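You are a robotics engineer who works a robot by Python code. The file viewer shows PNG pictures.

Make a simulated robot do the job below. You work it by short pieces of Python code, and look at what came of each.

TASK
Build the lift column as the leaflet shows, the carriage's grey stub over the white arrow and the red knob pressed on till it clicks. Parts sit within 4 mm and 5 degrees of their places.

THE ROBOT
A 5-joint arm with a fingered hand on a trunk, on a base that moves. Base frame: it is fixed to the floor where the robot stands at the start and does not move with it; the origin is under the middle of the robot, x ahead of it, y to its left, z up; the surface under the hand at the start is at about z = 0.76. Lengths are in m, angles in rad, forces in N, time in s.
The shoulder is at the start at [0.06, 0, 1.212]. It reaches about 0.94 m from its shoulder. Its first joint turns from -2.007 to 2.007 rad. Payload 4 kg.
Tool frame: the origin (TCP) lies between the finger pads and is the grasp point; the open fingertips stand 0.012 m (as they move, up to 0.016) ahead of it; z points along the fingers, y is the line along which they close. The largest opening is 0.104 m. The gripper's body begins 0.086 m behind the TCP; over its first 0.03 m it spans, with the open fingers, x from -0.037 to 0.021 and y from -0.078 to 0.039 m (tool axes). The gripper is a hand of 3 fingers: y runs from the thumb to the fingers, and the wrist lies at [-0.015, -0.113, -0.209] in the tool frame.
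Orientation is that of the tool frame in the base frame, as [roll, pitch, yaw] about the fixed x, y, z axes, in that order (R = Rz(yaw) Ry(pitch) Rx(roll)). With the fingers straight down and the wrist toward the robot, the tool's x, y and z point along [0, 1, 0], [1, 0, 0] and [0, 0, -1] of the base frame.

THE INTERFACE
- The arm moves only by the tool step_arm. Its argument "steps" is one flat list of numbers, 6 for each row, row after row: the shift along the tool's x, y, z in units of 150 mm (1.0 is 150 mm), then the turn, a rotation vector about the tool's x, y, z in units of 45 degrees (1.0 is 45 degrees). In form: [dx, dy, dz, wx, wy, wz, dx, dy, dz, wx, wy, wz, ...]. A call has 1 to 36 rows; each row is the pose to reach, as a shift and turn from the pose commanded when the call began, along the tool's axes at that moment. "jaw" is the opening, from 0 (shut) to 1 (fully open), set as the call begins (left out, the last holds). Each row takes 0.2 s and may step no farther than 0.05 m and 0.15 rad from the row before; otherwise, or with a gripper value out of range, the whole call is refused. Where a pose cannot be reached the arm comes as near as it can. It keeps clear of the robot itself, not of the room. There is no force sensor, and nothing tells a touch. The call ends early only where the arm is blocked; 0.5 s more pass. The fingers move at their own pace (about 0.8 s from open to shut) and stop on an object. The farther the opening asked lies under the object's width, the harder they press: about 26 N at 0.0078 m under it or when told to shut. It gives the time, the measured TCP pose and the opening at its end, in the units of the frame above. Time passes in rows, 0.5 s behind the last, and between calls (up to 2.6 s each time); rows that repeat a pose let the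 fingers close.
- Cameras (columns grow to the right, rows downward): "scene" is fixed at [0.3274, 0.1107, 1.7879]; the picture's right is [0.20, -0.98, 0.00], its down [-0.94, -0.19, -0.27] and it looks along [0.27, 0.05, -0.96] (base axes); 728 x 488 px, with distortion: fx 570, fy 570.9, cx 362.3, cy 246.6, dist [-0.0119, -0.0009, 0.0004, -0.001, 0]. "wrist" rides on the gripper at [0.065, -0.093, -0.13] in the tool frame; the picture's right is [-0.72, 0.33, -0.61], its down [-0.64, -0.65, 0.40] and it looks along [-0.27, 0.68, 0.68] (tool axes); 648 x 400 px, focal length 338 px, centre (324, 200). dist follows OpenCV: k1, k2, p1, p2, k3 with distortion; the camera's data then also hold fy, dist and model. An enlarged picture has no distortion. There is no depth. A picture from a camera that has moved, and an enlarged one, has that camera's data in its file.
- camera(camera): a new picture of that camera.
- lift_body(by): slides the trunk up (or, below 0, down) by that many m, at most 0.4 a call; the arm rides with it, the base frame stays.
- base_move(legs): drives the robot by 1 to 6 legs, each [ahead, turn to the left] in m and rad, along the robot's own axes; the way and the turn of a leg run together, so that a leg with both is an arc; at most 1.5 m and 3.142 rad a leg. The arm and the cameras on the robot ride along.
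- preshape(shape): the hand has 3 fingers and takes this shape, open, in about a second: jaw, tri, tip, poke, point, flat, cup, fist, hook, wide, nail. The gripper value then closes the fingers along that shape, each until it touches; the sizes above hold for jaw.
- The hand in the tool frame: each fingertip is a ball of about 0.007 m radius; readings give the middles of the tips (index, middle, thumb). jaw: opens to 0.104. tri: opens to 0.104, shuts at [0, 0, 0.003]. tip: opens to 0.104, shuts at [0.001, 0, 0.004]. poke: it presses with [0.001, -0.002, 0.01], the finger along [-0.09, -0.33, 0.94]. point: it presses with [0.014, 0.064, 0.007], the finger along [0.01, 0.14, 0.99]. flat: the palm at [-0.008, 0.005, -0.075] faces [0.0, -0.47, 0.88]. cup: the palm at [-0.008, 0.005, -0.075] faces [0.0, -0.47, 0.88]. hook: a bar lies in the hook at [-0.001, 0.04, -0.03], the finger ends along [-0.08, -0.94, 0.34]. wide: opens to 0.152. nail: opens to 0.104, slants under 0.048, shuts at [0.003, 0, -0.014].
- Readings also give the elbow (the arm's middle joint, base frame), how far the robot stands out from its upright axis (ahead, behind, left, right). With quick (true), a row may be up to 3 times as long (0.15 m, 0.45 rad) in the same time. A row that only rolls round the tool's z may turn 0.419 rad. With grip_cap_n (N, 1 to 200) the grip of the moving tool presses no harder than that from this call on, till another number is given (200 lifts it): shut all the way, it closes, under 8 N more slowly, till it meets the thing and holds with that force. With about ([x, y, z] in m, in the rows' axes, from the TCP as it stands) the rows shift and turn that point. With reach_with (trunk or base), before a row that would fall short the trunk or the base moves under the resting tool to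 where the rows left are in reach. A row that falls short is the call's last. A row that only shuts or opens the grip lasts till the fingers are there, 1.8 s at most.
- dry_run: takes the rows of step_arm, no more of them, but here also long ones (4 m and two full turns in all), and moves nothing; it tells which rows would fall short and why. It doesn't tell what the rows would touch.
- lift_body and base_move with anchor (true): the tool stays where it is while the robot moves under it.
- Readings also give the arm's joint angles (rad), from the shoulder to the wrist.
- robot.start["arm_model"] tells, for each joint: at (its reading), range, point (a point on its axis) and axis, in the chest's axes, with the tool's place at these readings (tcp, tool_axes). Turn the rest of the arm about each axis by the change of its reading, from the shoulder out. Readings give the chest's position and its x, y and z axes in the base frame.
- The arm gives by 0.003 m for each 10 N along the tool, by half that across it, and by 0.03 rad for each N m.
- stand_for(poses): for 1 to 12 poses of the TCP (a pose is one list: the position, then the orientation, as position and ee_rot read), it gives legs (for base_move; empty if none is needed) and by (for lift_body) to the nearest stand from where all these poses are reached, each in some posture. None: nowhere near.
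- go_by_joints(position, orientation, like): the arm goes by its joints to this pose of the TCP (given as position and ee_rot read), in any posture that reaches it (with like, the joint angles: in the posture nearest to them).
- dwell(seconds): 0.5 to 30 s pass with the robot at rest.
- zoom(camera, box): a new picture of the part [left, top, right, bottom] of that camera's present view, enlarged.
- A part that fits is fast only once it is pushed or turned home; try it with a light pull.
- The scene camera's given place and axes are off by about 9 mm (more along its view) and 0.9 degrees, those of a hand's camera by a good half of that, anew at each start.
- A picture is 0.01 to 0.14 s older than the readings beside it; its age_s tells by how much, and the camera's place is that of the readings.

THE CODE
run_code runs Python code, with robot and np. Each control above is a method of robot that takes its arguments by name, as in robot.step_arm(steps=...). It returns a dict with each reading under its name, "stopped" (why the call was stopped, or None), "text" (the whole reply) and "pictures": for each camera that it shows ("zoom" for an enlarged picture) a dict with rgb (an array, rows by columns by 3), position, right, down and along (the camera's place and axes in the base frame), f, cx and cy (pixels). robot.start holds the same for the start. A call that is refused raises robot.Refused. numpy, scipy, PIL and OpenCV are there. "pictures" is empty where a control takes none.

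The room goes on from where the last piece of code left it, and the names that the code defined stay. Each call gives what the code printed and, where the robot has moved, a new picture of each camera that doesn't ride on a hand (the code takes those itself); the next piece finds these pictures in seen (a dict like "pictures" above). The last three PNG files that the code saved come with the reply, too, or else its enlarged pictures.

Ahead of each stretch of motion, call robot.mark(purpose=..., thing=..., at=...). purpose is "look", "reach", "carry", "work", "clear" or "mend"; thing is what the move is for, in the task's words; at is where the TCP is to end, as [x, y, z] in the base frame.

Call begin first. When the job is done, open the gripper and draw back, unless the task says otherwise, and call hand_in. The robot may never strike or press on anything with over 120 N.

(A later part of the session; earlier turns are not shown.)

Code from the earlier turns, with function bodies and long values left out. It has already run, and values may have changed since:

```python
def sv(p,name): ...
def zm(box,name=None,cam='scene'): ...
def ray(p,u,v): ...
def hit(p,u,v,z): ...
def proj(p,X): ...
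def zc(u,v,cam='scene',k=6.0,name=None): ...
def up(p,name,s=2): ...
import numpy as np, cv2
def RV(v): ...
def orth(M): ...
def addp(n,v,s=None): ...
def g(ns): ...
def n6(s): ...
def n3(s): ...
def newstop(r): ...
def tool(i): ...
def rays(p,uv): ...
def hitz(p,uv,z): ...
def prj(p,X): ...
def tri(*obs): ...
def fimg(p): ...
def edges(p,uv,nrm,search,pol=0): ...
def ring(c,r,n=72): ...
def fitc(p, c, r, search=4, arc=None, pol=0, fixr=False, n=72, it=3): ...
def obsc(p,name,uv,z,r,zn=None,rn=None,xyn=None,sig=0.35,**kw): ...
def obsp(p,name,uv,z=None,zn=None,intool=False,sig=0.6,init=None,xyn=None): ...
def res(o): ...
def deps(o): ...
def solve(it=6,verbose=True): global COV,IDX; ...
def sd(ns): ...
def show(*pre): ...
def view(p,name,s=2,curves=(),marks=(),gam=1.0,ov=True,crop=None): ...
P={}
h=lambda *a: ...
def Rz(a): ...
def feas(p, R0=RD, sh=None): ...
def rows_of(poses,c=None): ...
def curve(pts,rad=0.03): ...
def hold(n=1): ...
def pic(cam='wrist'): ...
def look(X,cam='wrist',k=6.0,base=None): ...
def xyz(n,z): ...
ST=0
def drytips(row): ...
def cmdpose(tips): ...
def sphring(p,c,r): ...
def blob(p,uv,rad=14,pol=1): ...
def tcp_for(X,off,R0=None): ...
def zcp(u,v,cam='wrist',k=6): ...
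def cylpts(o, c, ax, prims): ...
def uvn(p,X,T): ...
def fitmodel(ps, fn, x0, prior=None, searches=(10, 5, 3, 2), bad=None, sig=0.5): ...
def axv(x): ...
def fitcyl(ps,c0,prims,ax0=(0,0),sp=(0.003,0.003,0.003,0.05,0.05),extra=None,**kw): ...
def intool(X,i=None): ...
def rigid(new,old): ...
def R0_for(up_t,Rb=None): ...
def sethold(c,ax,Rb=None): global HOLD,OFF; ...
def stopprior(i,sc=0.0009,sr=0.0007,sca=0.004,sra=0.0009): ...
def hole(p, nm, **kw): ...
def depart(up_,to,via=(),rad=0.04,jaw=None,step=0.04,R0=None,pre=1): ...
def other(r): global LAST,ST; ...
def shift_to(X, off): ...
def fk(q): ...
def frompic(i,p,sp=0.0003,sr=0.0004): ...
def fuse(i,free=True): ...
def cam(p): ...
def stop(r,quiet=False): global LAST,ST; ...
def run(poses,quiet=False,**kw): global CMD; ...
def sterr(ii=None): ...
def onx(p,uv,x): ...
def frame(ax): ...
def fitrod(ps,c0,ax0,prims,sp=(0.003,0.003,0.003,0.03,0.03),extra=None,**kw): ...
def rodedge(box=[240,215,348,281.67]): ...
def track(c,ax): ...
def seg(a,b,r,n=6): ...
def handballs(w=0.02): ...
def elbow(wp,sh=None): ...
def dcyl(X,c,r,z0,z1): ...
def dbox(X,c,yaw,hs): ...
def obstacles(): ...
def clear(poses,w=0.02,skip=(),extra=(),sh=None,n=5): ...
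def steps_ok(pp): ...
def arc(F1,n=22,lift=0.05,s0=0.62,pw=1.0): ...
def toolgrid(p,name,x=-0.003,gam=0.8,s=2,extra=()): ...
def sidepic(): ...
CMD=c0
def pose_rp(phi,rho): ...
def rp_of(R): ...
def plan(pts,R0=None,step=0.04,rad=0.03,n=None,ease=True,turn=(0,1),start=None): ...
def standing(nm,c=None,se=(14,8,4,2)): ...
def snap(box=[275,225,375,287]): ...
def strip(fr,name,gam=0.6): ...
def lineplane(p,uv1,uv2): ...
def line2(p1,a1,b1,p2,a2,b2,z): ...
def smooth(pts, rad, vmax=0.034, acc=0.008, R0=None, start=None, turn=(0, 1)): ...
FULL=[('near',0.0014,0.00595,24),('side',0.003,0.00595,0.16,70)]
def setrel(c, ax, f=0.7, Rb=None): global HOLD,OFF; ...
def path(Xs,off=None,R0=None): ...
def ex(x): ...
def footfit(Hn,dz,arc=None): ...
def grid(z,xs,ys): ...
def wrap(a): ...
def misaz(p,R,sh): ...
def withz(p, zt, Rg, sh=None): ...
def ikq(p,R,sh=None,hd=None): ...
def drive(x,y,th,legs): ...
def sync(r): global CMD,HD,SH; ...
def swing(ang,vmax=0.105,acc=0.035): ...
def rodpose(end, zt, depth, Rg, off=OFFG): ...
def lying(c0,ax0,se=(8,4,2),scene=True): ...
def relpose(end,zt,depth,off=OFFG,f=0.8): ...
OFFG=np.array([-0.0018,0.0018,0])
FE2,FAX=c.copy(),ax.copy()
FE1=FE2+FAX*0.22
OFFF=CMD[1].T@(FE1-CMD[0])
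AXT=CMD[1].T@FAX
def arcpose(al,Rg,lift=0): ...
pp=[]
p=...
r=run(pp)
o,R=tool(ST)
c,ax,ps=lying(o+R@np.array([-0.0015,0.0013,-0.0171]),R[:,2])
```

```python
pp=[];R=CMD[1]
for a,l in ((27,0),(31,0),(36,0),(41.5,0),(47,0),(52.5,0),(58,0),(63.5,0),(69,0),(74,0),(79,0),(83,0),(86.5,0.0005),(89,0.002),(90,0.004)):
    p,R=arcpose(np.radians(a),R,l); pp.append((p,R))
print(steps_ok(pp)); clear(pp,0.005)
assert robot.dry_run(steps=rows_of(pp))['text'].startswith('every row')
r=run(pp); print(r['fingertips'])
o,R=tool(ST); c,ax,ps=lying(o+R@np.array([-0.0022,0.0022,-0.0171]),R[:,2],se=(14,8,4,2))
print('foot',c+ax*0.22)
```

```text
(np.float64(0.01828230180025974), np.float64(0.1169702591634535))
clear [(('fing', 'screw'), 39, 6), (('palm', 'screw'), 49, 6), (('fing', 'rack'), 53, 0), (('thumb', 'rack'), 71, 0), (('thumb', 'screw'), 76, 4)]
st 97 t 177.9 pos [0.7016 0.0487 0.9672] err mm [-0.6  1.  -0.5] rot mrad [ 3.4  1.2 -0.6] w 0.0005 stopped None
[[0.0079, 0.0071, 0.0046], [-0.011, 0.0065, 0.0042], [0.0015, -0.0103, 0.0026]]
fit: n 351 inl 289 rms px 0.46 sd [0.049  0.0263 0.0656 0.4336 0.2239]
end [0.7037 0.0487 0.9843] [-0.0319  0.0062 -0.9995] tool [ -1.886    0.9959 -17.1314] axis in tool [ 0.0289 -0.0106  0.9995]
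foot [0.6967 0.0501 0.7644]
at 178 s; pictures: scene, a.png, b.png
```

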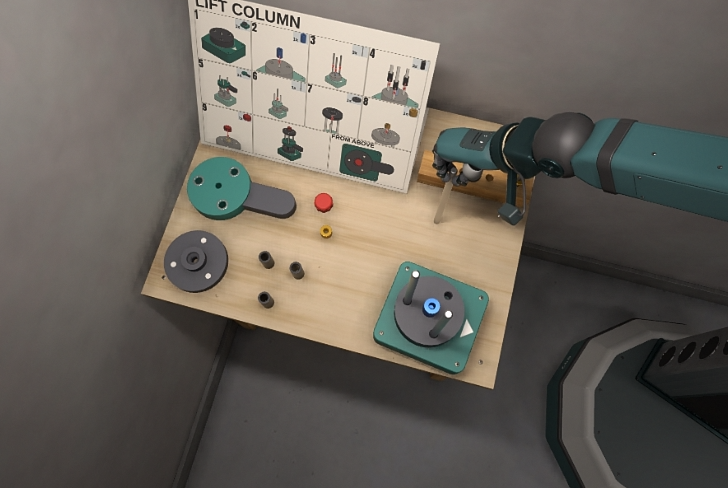

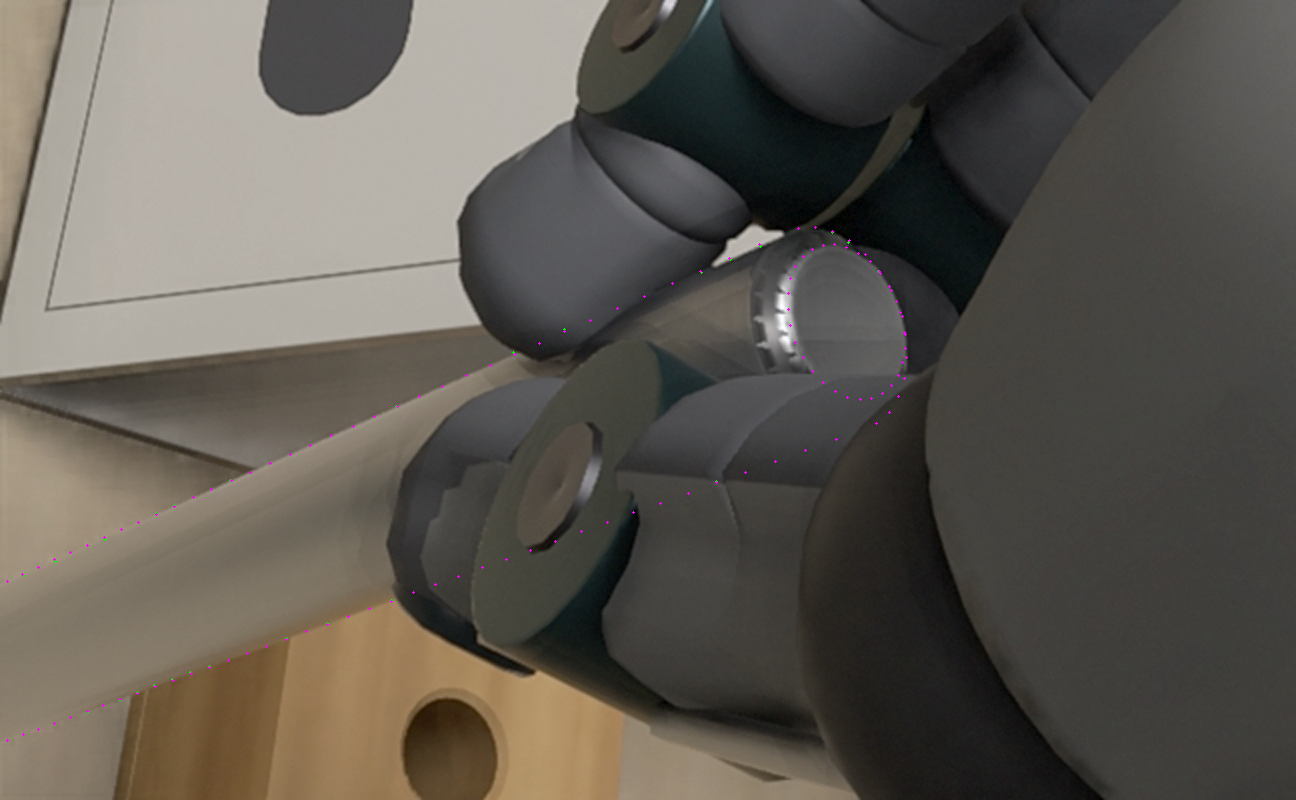

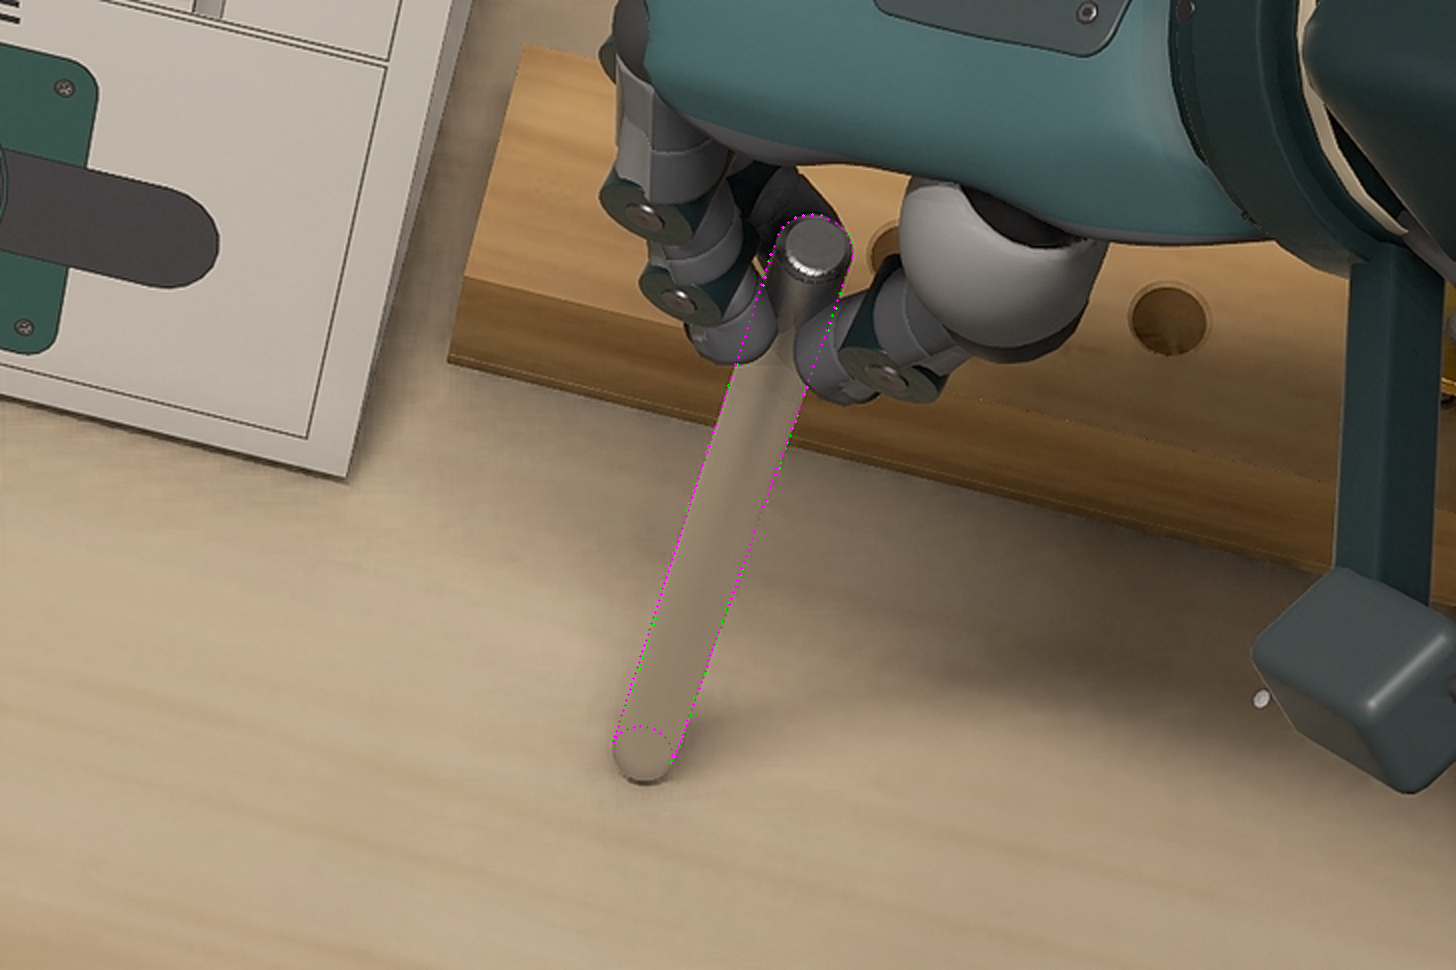

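```python
RTOP=intool(c); foot=c+ax*0.22
setrel(foot,-ax,0.5)
HBp=xyz('HB','disk.z'); pe=tcp_for(HBp+[0,0,0.008],OFF); p0=CMD[0]
pp=smooth([p0+[-0.03,-0.008,0.115],pe+[0.012,0.002,0.022],pe],[0.06,0.02],vmax=0.03,acc=0.007,turn=(0.05,0.8))
ex_=[('rod',*q) for q in seg(OFF,RTOP,0.006,12)]
print(len(pp),steps_ok(pp)); clear(pp[2:-2],0.005,extra=ex_,n=7); clear(path([HBp+[0,0,-0.038]]),0.025)
assert robot.dry_run(steps=rows_of(pp))['text'].startswith('every row')
robot.mark(purpose='carry',thing='rod 1 to its hole in the base',at=[float(x) for x in pe])
r=run(pp); print(r['fingertips'])
o,R=tool(ST); top=o+R@RTOP
w1=look(HBp,'wrist',6); s1_=look(HBp,'scene',6); w2=look(top+[0,0,-0.07],'wrist',3)
view(w1,'a.png',2,curves=[ring(HBp,0.0077)],gam=0.7)
view(s1_,'b.png',2,curves=[ring(HBp,0.0077)],gam=0.7)
view(w2,'c.png',2,curves=[ring(top,0.0045)],gam=0.7)
```

```text
OFF [  5.2265  -0.7153 203.01  ] up [-0.0302  0.0093 -0.9995]
13 (np.float64(0.02764439856874417), np.float64(0.04176041006999271))
clear [(('rod', 'disk'), 13, 8), (('rod', 'coupler'), 26, 8), (('rod', 'table'), 29, 0), (('rod', 'block'), 48, 8), (('fing', 'rodA'), 55, 8), (('rod', 'rodA'), 58, 8), (('fing', 'rodC'), 63, 8)]
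clear [(('fing', 'rodA'), 26, 0), (('fing', 'rodC'), 50, 0), (('thumb', 'rodC'), 58, 0), (('palm', 'rodA'), 68, 0), (('palm', 'rodC'), 72, 0)]
st 98 t 180.8 pos [0.5393 0.017  1.0597] err mm [-0.5  0.4 -0.4] rot mrad [ 4.2 -0.1  1. ] w 0.0023 stopped None
[[0.0057, 0.0056, 0.004], [-0.011, 0.0065, 0.0042], [-0.0006, -0.0108, 0.0031]]
at 181 s; pictures: scene, a.png, b.png, c.png
```

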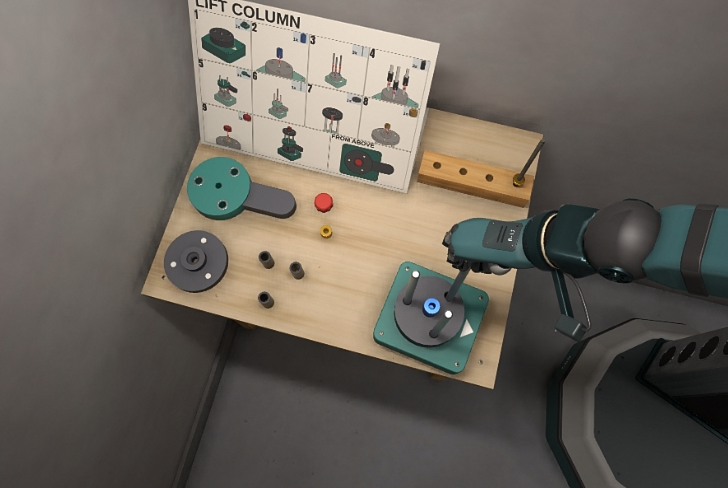

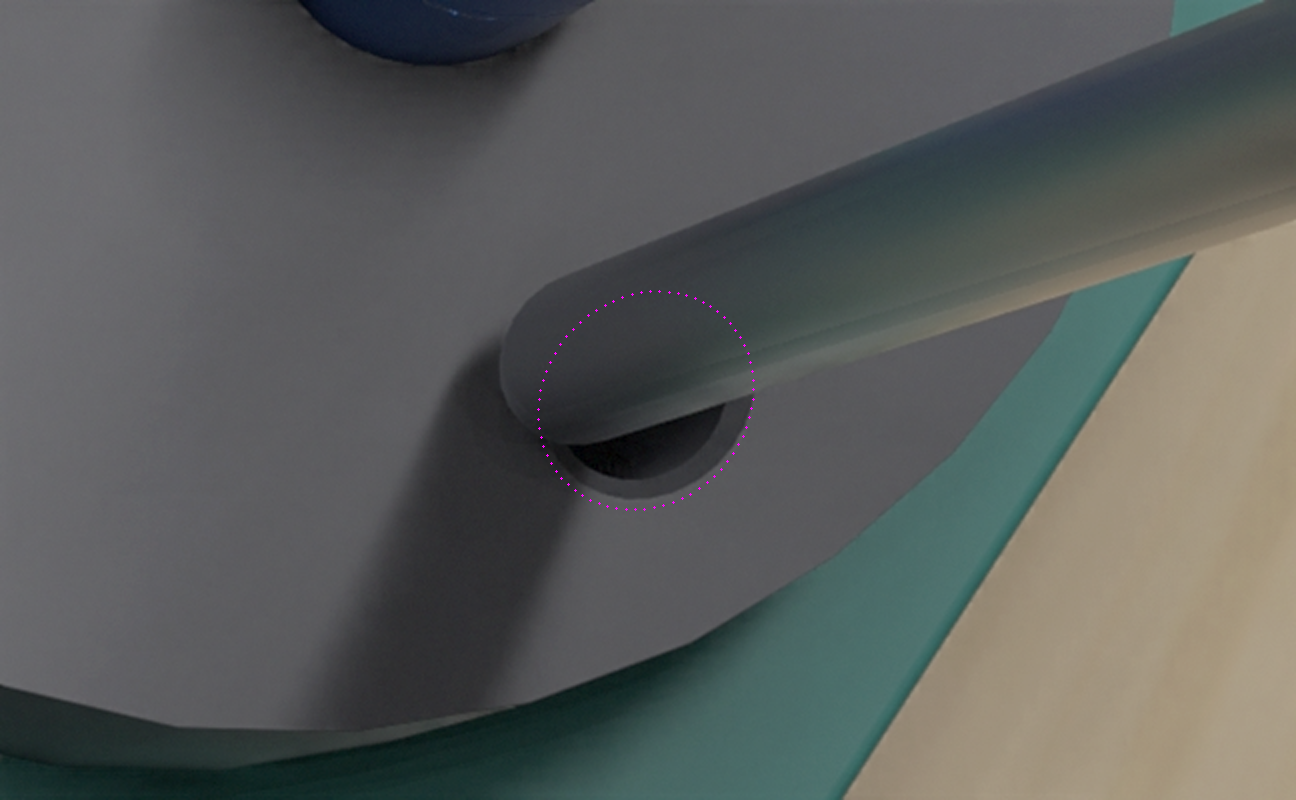

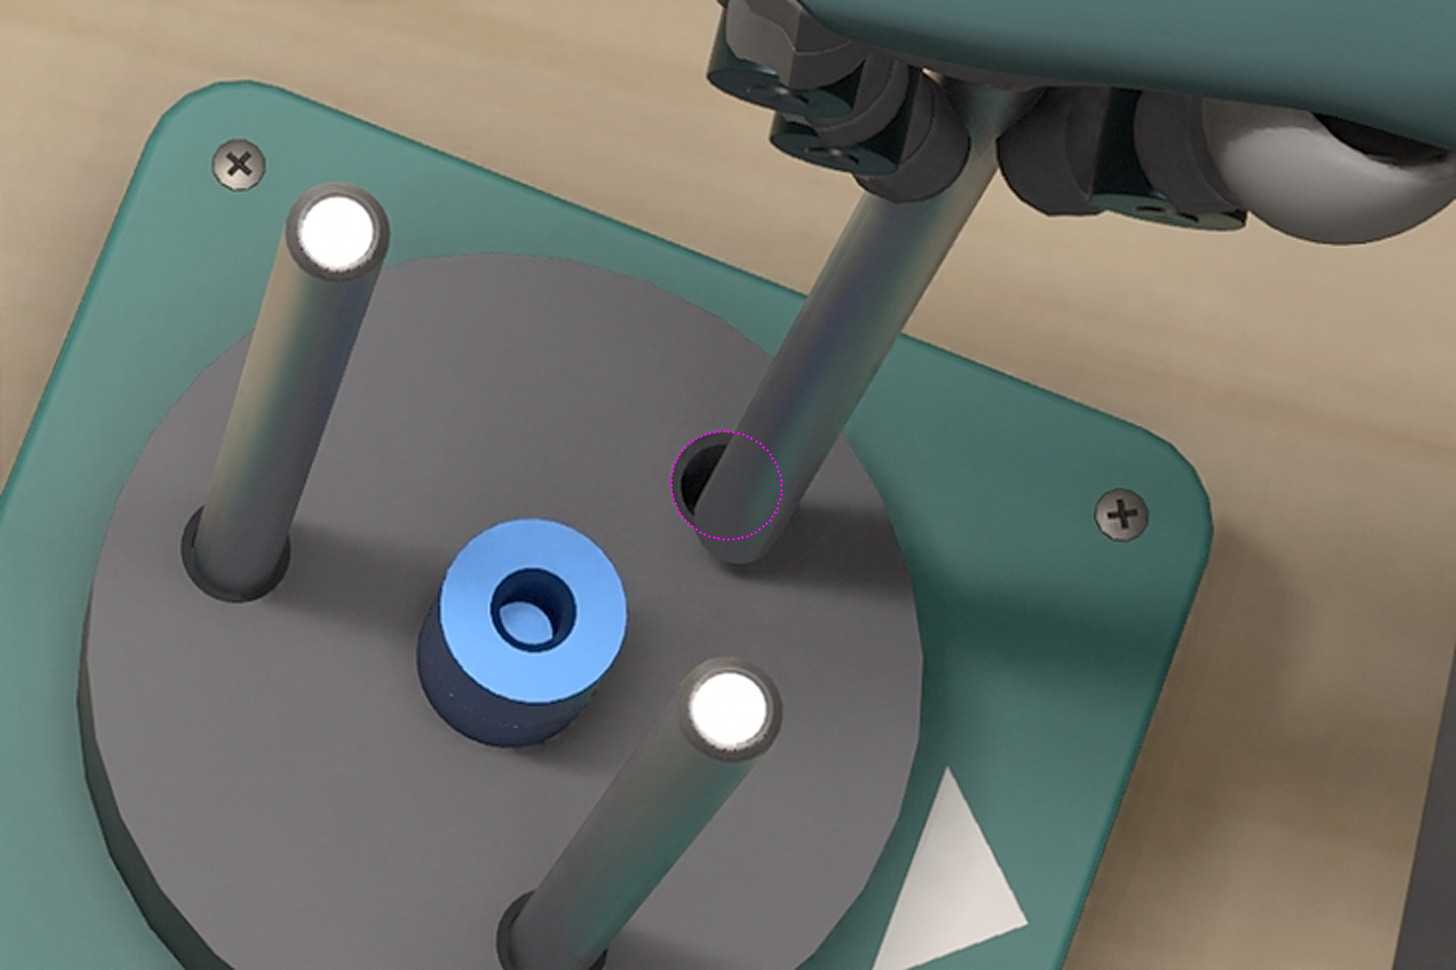

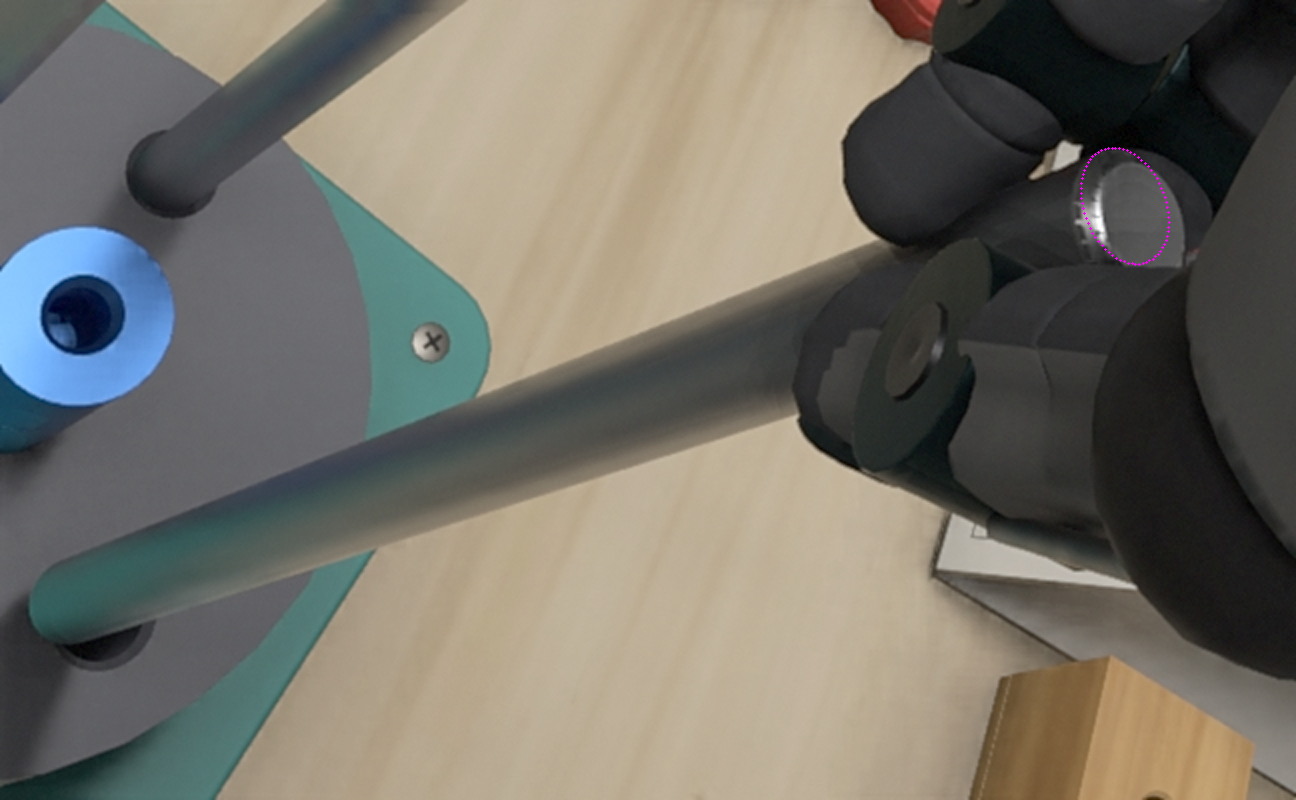

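```python
obsc(w1,'HB',None,P['disk.z'],0.0077,zn='disk.z',rn='ho.r',search=8,fixr=True,arc=(0,130),pol=1)
wA=look(xyz('HA','disk.z'),'wrist',6); obsc(wA,'HA',None,P['disk.z'],0.0077,zn='disk.z',rn='ho.r',search=8,fixr=True,arc=(40,250),pol=1)
solve(); sterr([ST]); HBp=xyz('HB','disk.z')
o,R=tool(ST); top=o+R@(RTOP+[-0.0003,-0.0012,0])
def ex(x): return (x[:3]+axv(x)*0.22-top)/np.array([0.001,0.001,0.0004])
c0=HBp+[-0.0065,-0.002,0.008]; a0=(top-c0)/0.22
c,ax,cv=fitcyl([w1,w2,s1_],c0,FULL,ax0=a0[:2],extra=ex,searches=(12,8,4,2))
print(c,ax,c-HBp,top,c+ax*.22, 'up in tool',R.T@ax)
view(w1,'a.png',2,curves=[cv[0],ring(HBp,0.0077)],gam=0.7)
view(s1_,'b.png',5,curves=[cv[2],ring(HBp,0.0077)],gam=0.6,crop=(280,160,440,300))
view(w2,'c.png',2,curves=[cv[1],ring(c+ax*.22,0.0045)],gam=0.7)
```

```text
HB       wrist [0.5406 0.0182 0.849 ] r 7.70 rms 0.12 n 25 1.00
HA       wrist [0.5198 0.0844 0.849 ] r 7.70 rms 0.27 n 42 1.00
chi [('cB', 'w0', 4.5), ('cC', 's0', 4.4), ('s3', 'w0', 3.7), ('bush', 's0', 3.5), ('scr', 's0', 3.6), ('scr', 'w0', 3.3), ('blue', 'w2', 4.6), ('GC', 's4', 3.1)]
scene [-1.5678  2.8309  1.1567 14.746  -6.7495 24.585 ] +- [0.7561 0.8553 0.8928 0.787  0.7001 1.0201]
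wrist [ 2.7543 -0.589   4.4705  4.2913  2.2818 -7.2668] +- [0.3716 0.3661 0.7142 0.8687 0.6566 0.8316]
98 vs cmd [-0.4  0.3 -0.7] [ 3.8 -0.3  1.6] vs fused [ 0.1 -0.2 -0.3 -0.4 -0.2  0.6]
fit: n 445 inl 421 rms px 0.36 sd [0.0221 0.019  0.0973 0.2708 0.1981]
[0.5335 0.0164 0.8551] [0.0409 0.0016 0.9992] [-0.007  -0.0012  0.0058] [0.5409 0.0161 1.0765] [0.5425 0.0168 1.0749] up in tool [-0.0695  0.0226 -0.9973]
at 181 s; pictures: a.png, b.png, c.png
```

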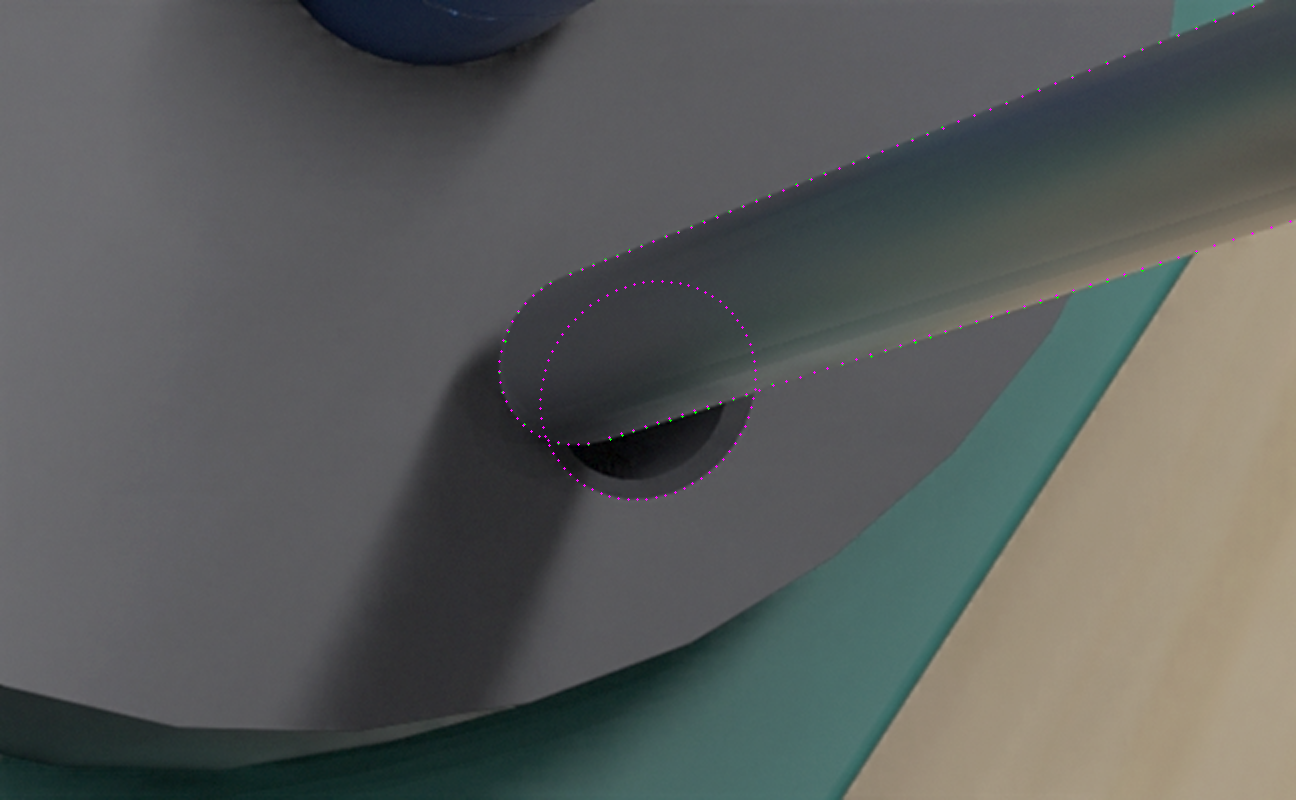

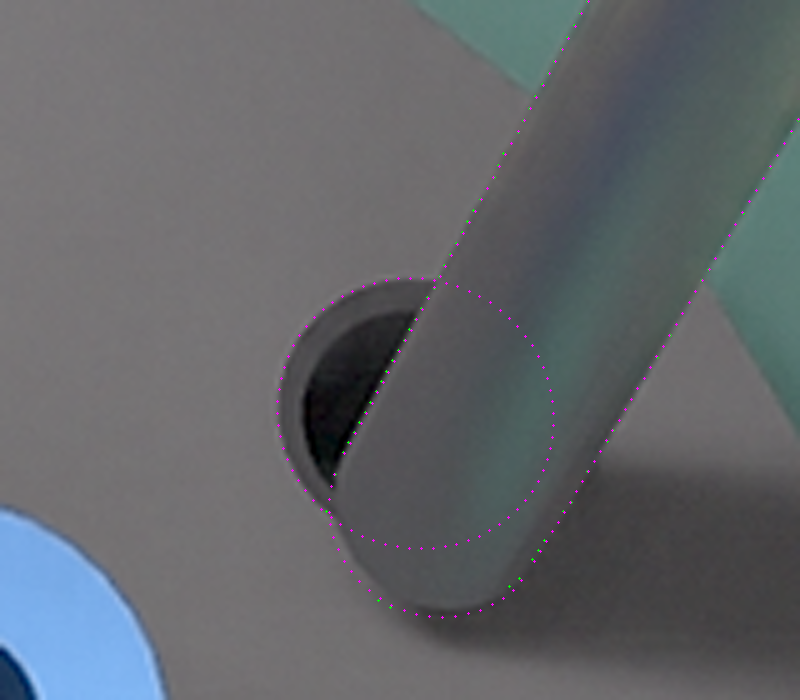

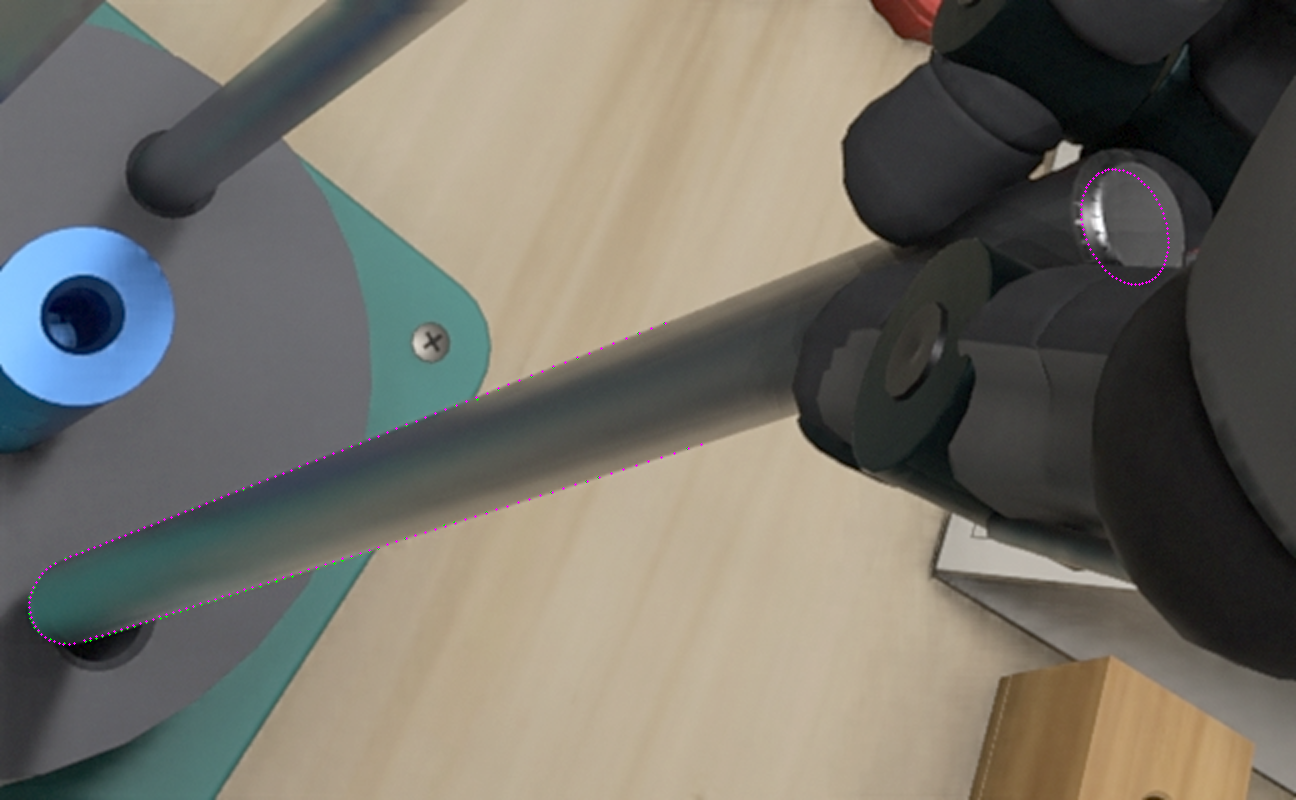

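```python
foot=HBp+[-0.0071,-0.0015,0.0067]; RTOP=intool(foot+ax*0.22)
setrel(foot,ax)
pp=path([HBp+[0,0,z] for z in (0.0055,0.0035)])
pp=[(CMD[0]*0.6+pp[0][0]*0.4,orth(CMD[1]*0.6+pp[0][1]*0.4))]+pp
robot.mark(purpose='carry',thing='rod 1 into its hole in the base',at=[float(x) for x in path([HBp+[0,0,-0.035]])[0][0]])
r=run(pp); print(r['fingertips'])
c,ax,w1=footfit('HB',0.003)
view(look(HBp,'scene',6),'b.png',5,curves=[ring(HBp,0.0077)],gam=0.6,crop=(280,160,440,300))
```

```text
OFF [ 12.0892  -3.8611 203.5317] up [-0.0698  0.02   -0.9974]
st 99 t 181.9 pos [0.5383 0.0188 1.0563] err mm [-0.   1.1 -0.4] rot mrad [-2.3  3.1 -0.5] w 0.0024 stopped None
[[0.0057, 0.0056, 0.004], [-0.011, 0.0065, 0.0042], [-0.0006, -0.0108, 0.0031]]
fit: n 272 inl 260 rms px 0.29 sd [0.0864 0.0839 0.3444 1.4767 1.3873]
[0.5387 0.0182 0.8537] [0.0104 0.0026 0.9999] off hole [-1.8363  0.5748  4.3955]
at 182 s; pictures: scene, a.png, b.png
```

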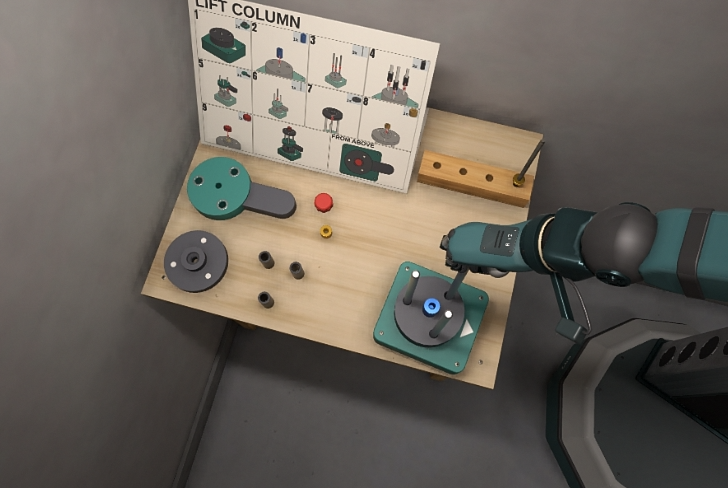

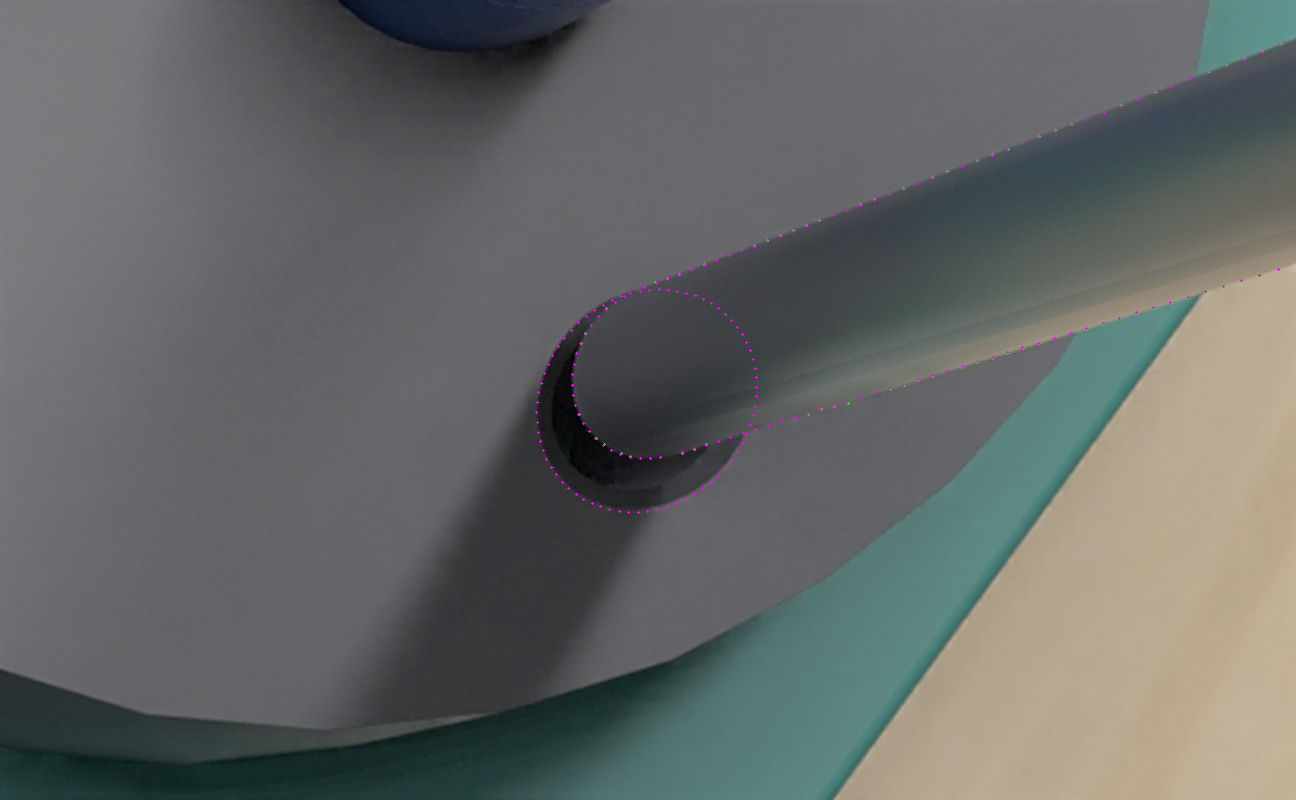

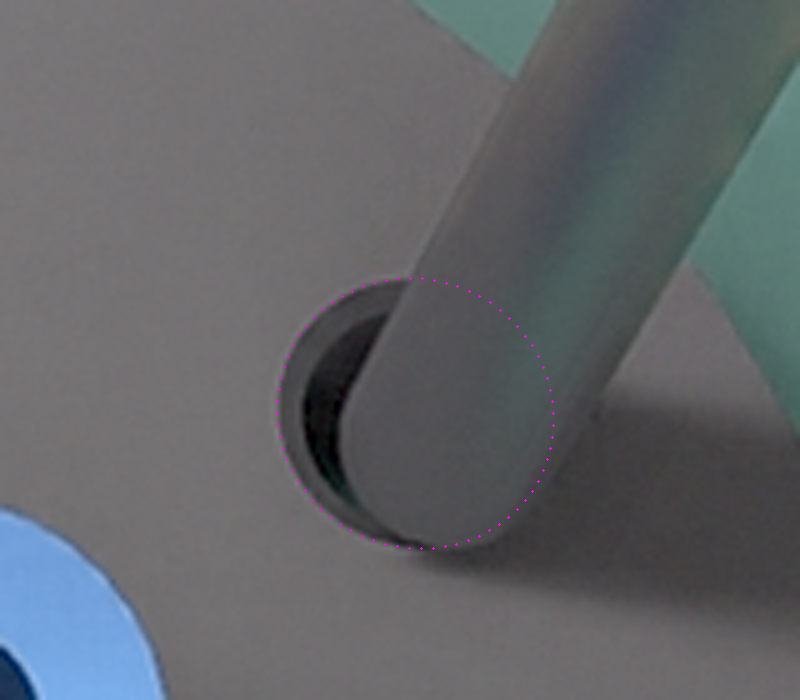

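```python
o,R=tool(ST); top=o+R@RTOP
w1=look(HBp,'wrist',6); w2=look(top+[0,0,-0.07],'wrist',3); s1_=look(HBp,'scene',6)
obsc(w1,'HB',None,P['disk.z'],0.0077,zn='disk.z',rn='ho.r',search=3,fixr=True,arc=(30,200),pol=1); solve(verbose=False); HBp=xyz('HB','disk.z'); o,R=tool(ST); top=o+R@RTOP
c,ax,cv=fitcyl([w1,w2,s1_],c,FULL,ax0=ax[:2],extra=ex,searches=(12,8,4,2))
print(c,ax,c-HBp,top,c+ax*.22, 'up in tool',R.T@ax)
view(w1,'a.png',2,curves=[cv[0],ring(HBp,0.0077)],gam=0.7)
view(s1_,'b.png',5,curves=[cv[2],ring(HBp,0.0077)],gam=0.6,crop=(280,160,440,300))
view(w2,'c.png',2,curves=[cv[1],ring(c+ax*.22,0.0045)],gam=0.7)
```

```text
HB       wrist [0.5404 0.0178 0.8493] r 7.70 rms 0.27 n 35 1.00
fit: n 430 inl 373 rms px 0.31 sd [0.0217 0.0186 0.1647 0.2671 0.2039]
[0.5373 0.0166 0.8568] [0.0172 0.0098 0.9998] [-0.0032 -0.001   0.0074] [0.5409 0.0185 1.073 ] [0.5411 0.0187 1.0767] up in tool [-0.0827  0.0293 -0.9961]
at 182 s; pictures: a.png, b.png, c.png
```

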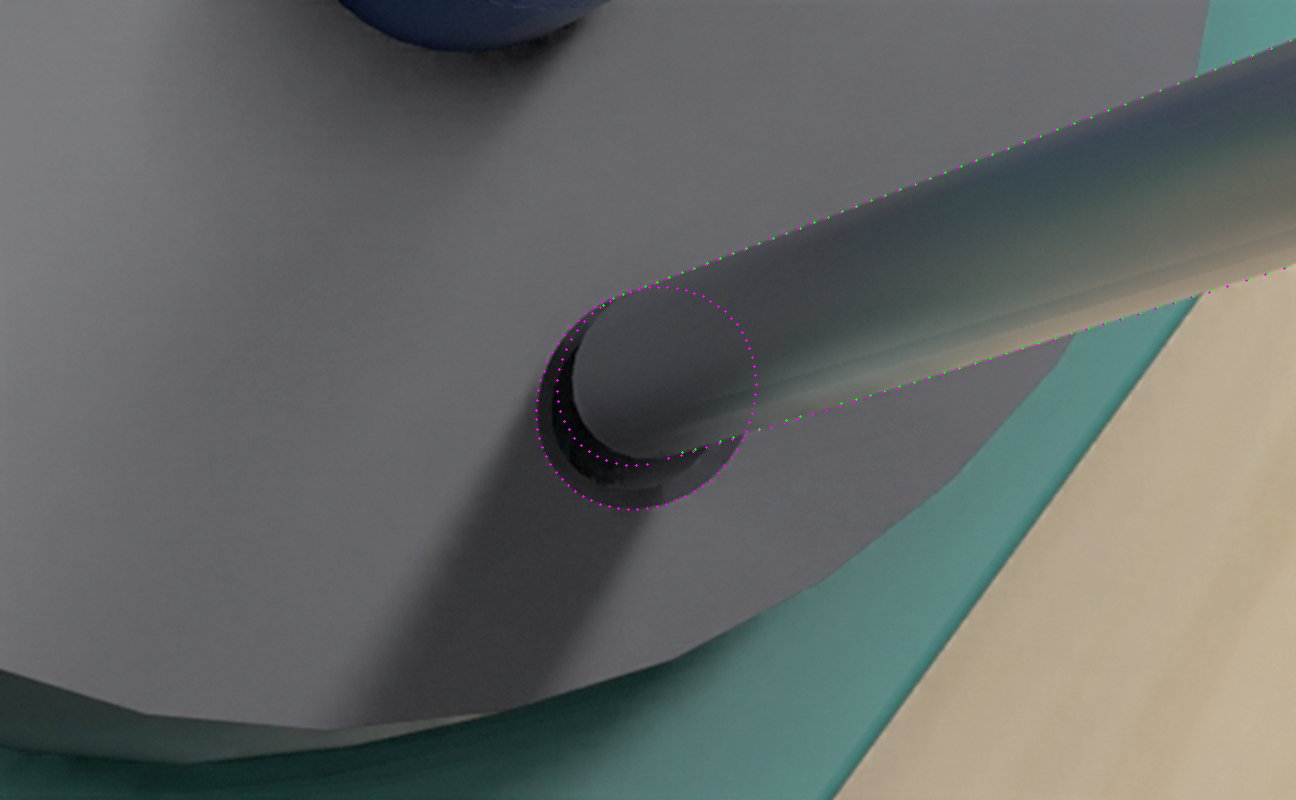

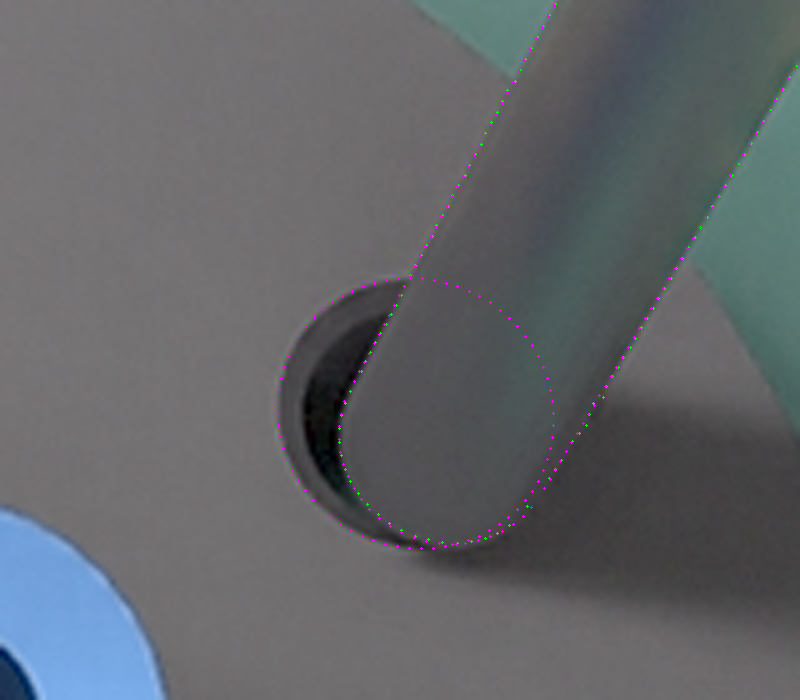

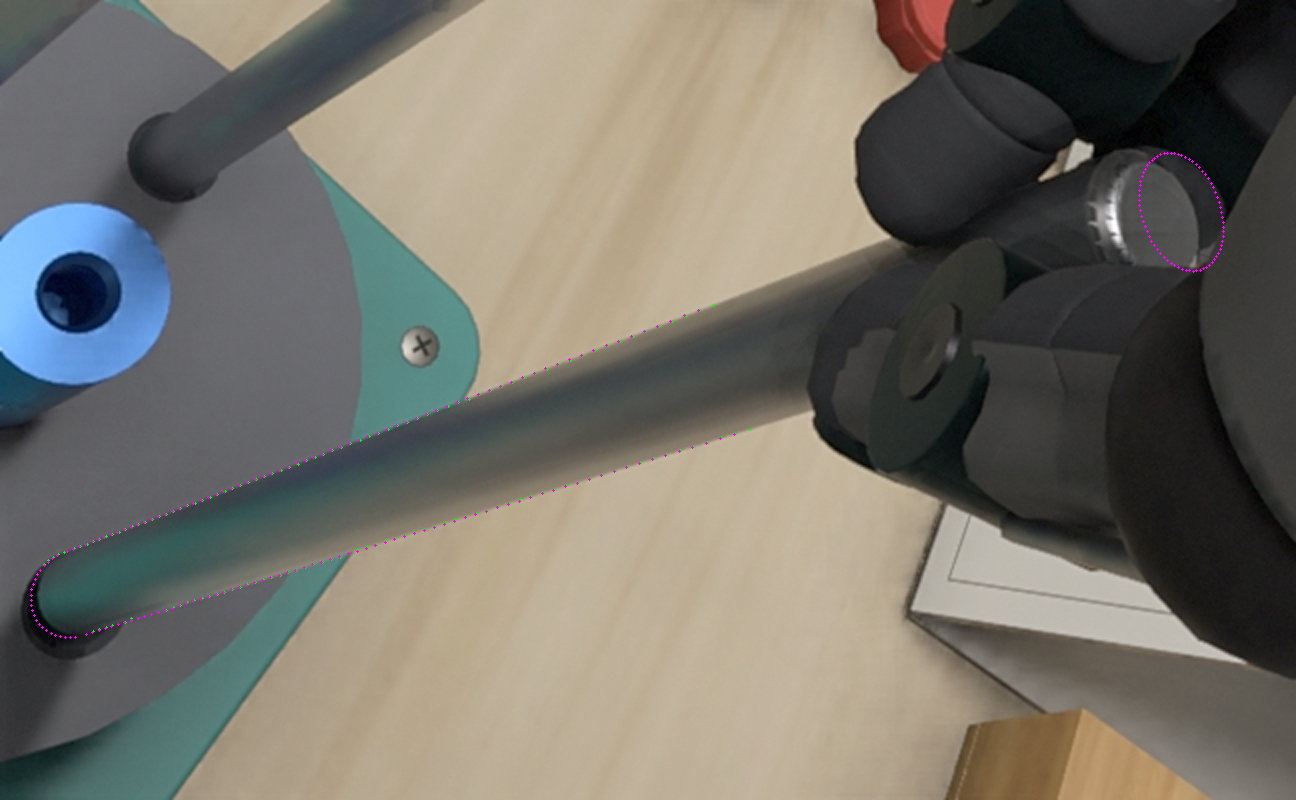

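```python
foot=HBp+[-0.0025,-0.0006,0.0054]; axm=np.array([0.014,0.007,1]); axm/=np.linalg.norm(axm); RTOP=intool(foot+axm*0.22)
setrel(foot,axm,0.8)
pp=path([HBp+[0,0,z] for z in (0.004,0.002,0.0,-0.002,-0.005,-0.010)])
r=run(pp); print(r['fingertips'])
o,R=tool(ST); w1=look(HBp,'wrist',6); w3=look(o+R@RTOP,'wrist',6)
view(w1,'a.png',2,curves=[ring(HBp,0.0077)],gam=0.7)
view(look(HBp,'scene',6),'b.png',5,curves=[ring(HBp,0.0077)],gam=0.6,crop=(280,160,440,300))
view(w3,'c.png',2,curves=[ring(o+R@RTOP,0.0045)],gam=0.6)
```

```text
OFF [ 14.2581  -4.8552 201.3401] up [-0.0821  0.0283 -0.9962]
st 100 t 183.5 pos [0.5381 0.0188 1.0475] err mm [0.  1.8 6.3] rot mrad [10.8 -1.5  1.5] w 0.0011 stopped None
[[0.0057, 0.0056, 0.004], [-0.011, 0.0065, 0.0042], [0.0019, -0.0106, 0.0029]]
at 184 s; pictures: scene, a.png, b.png, c.png
```

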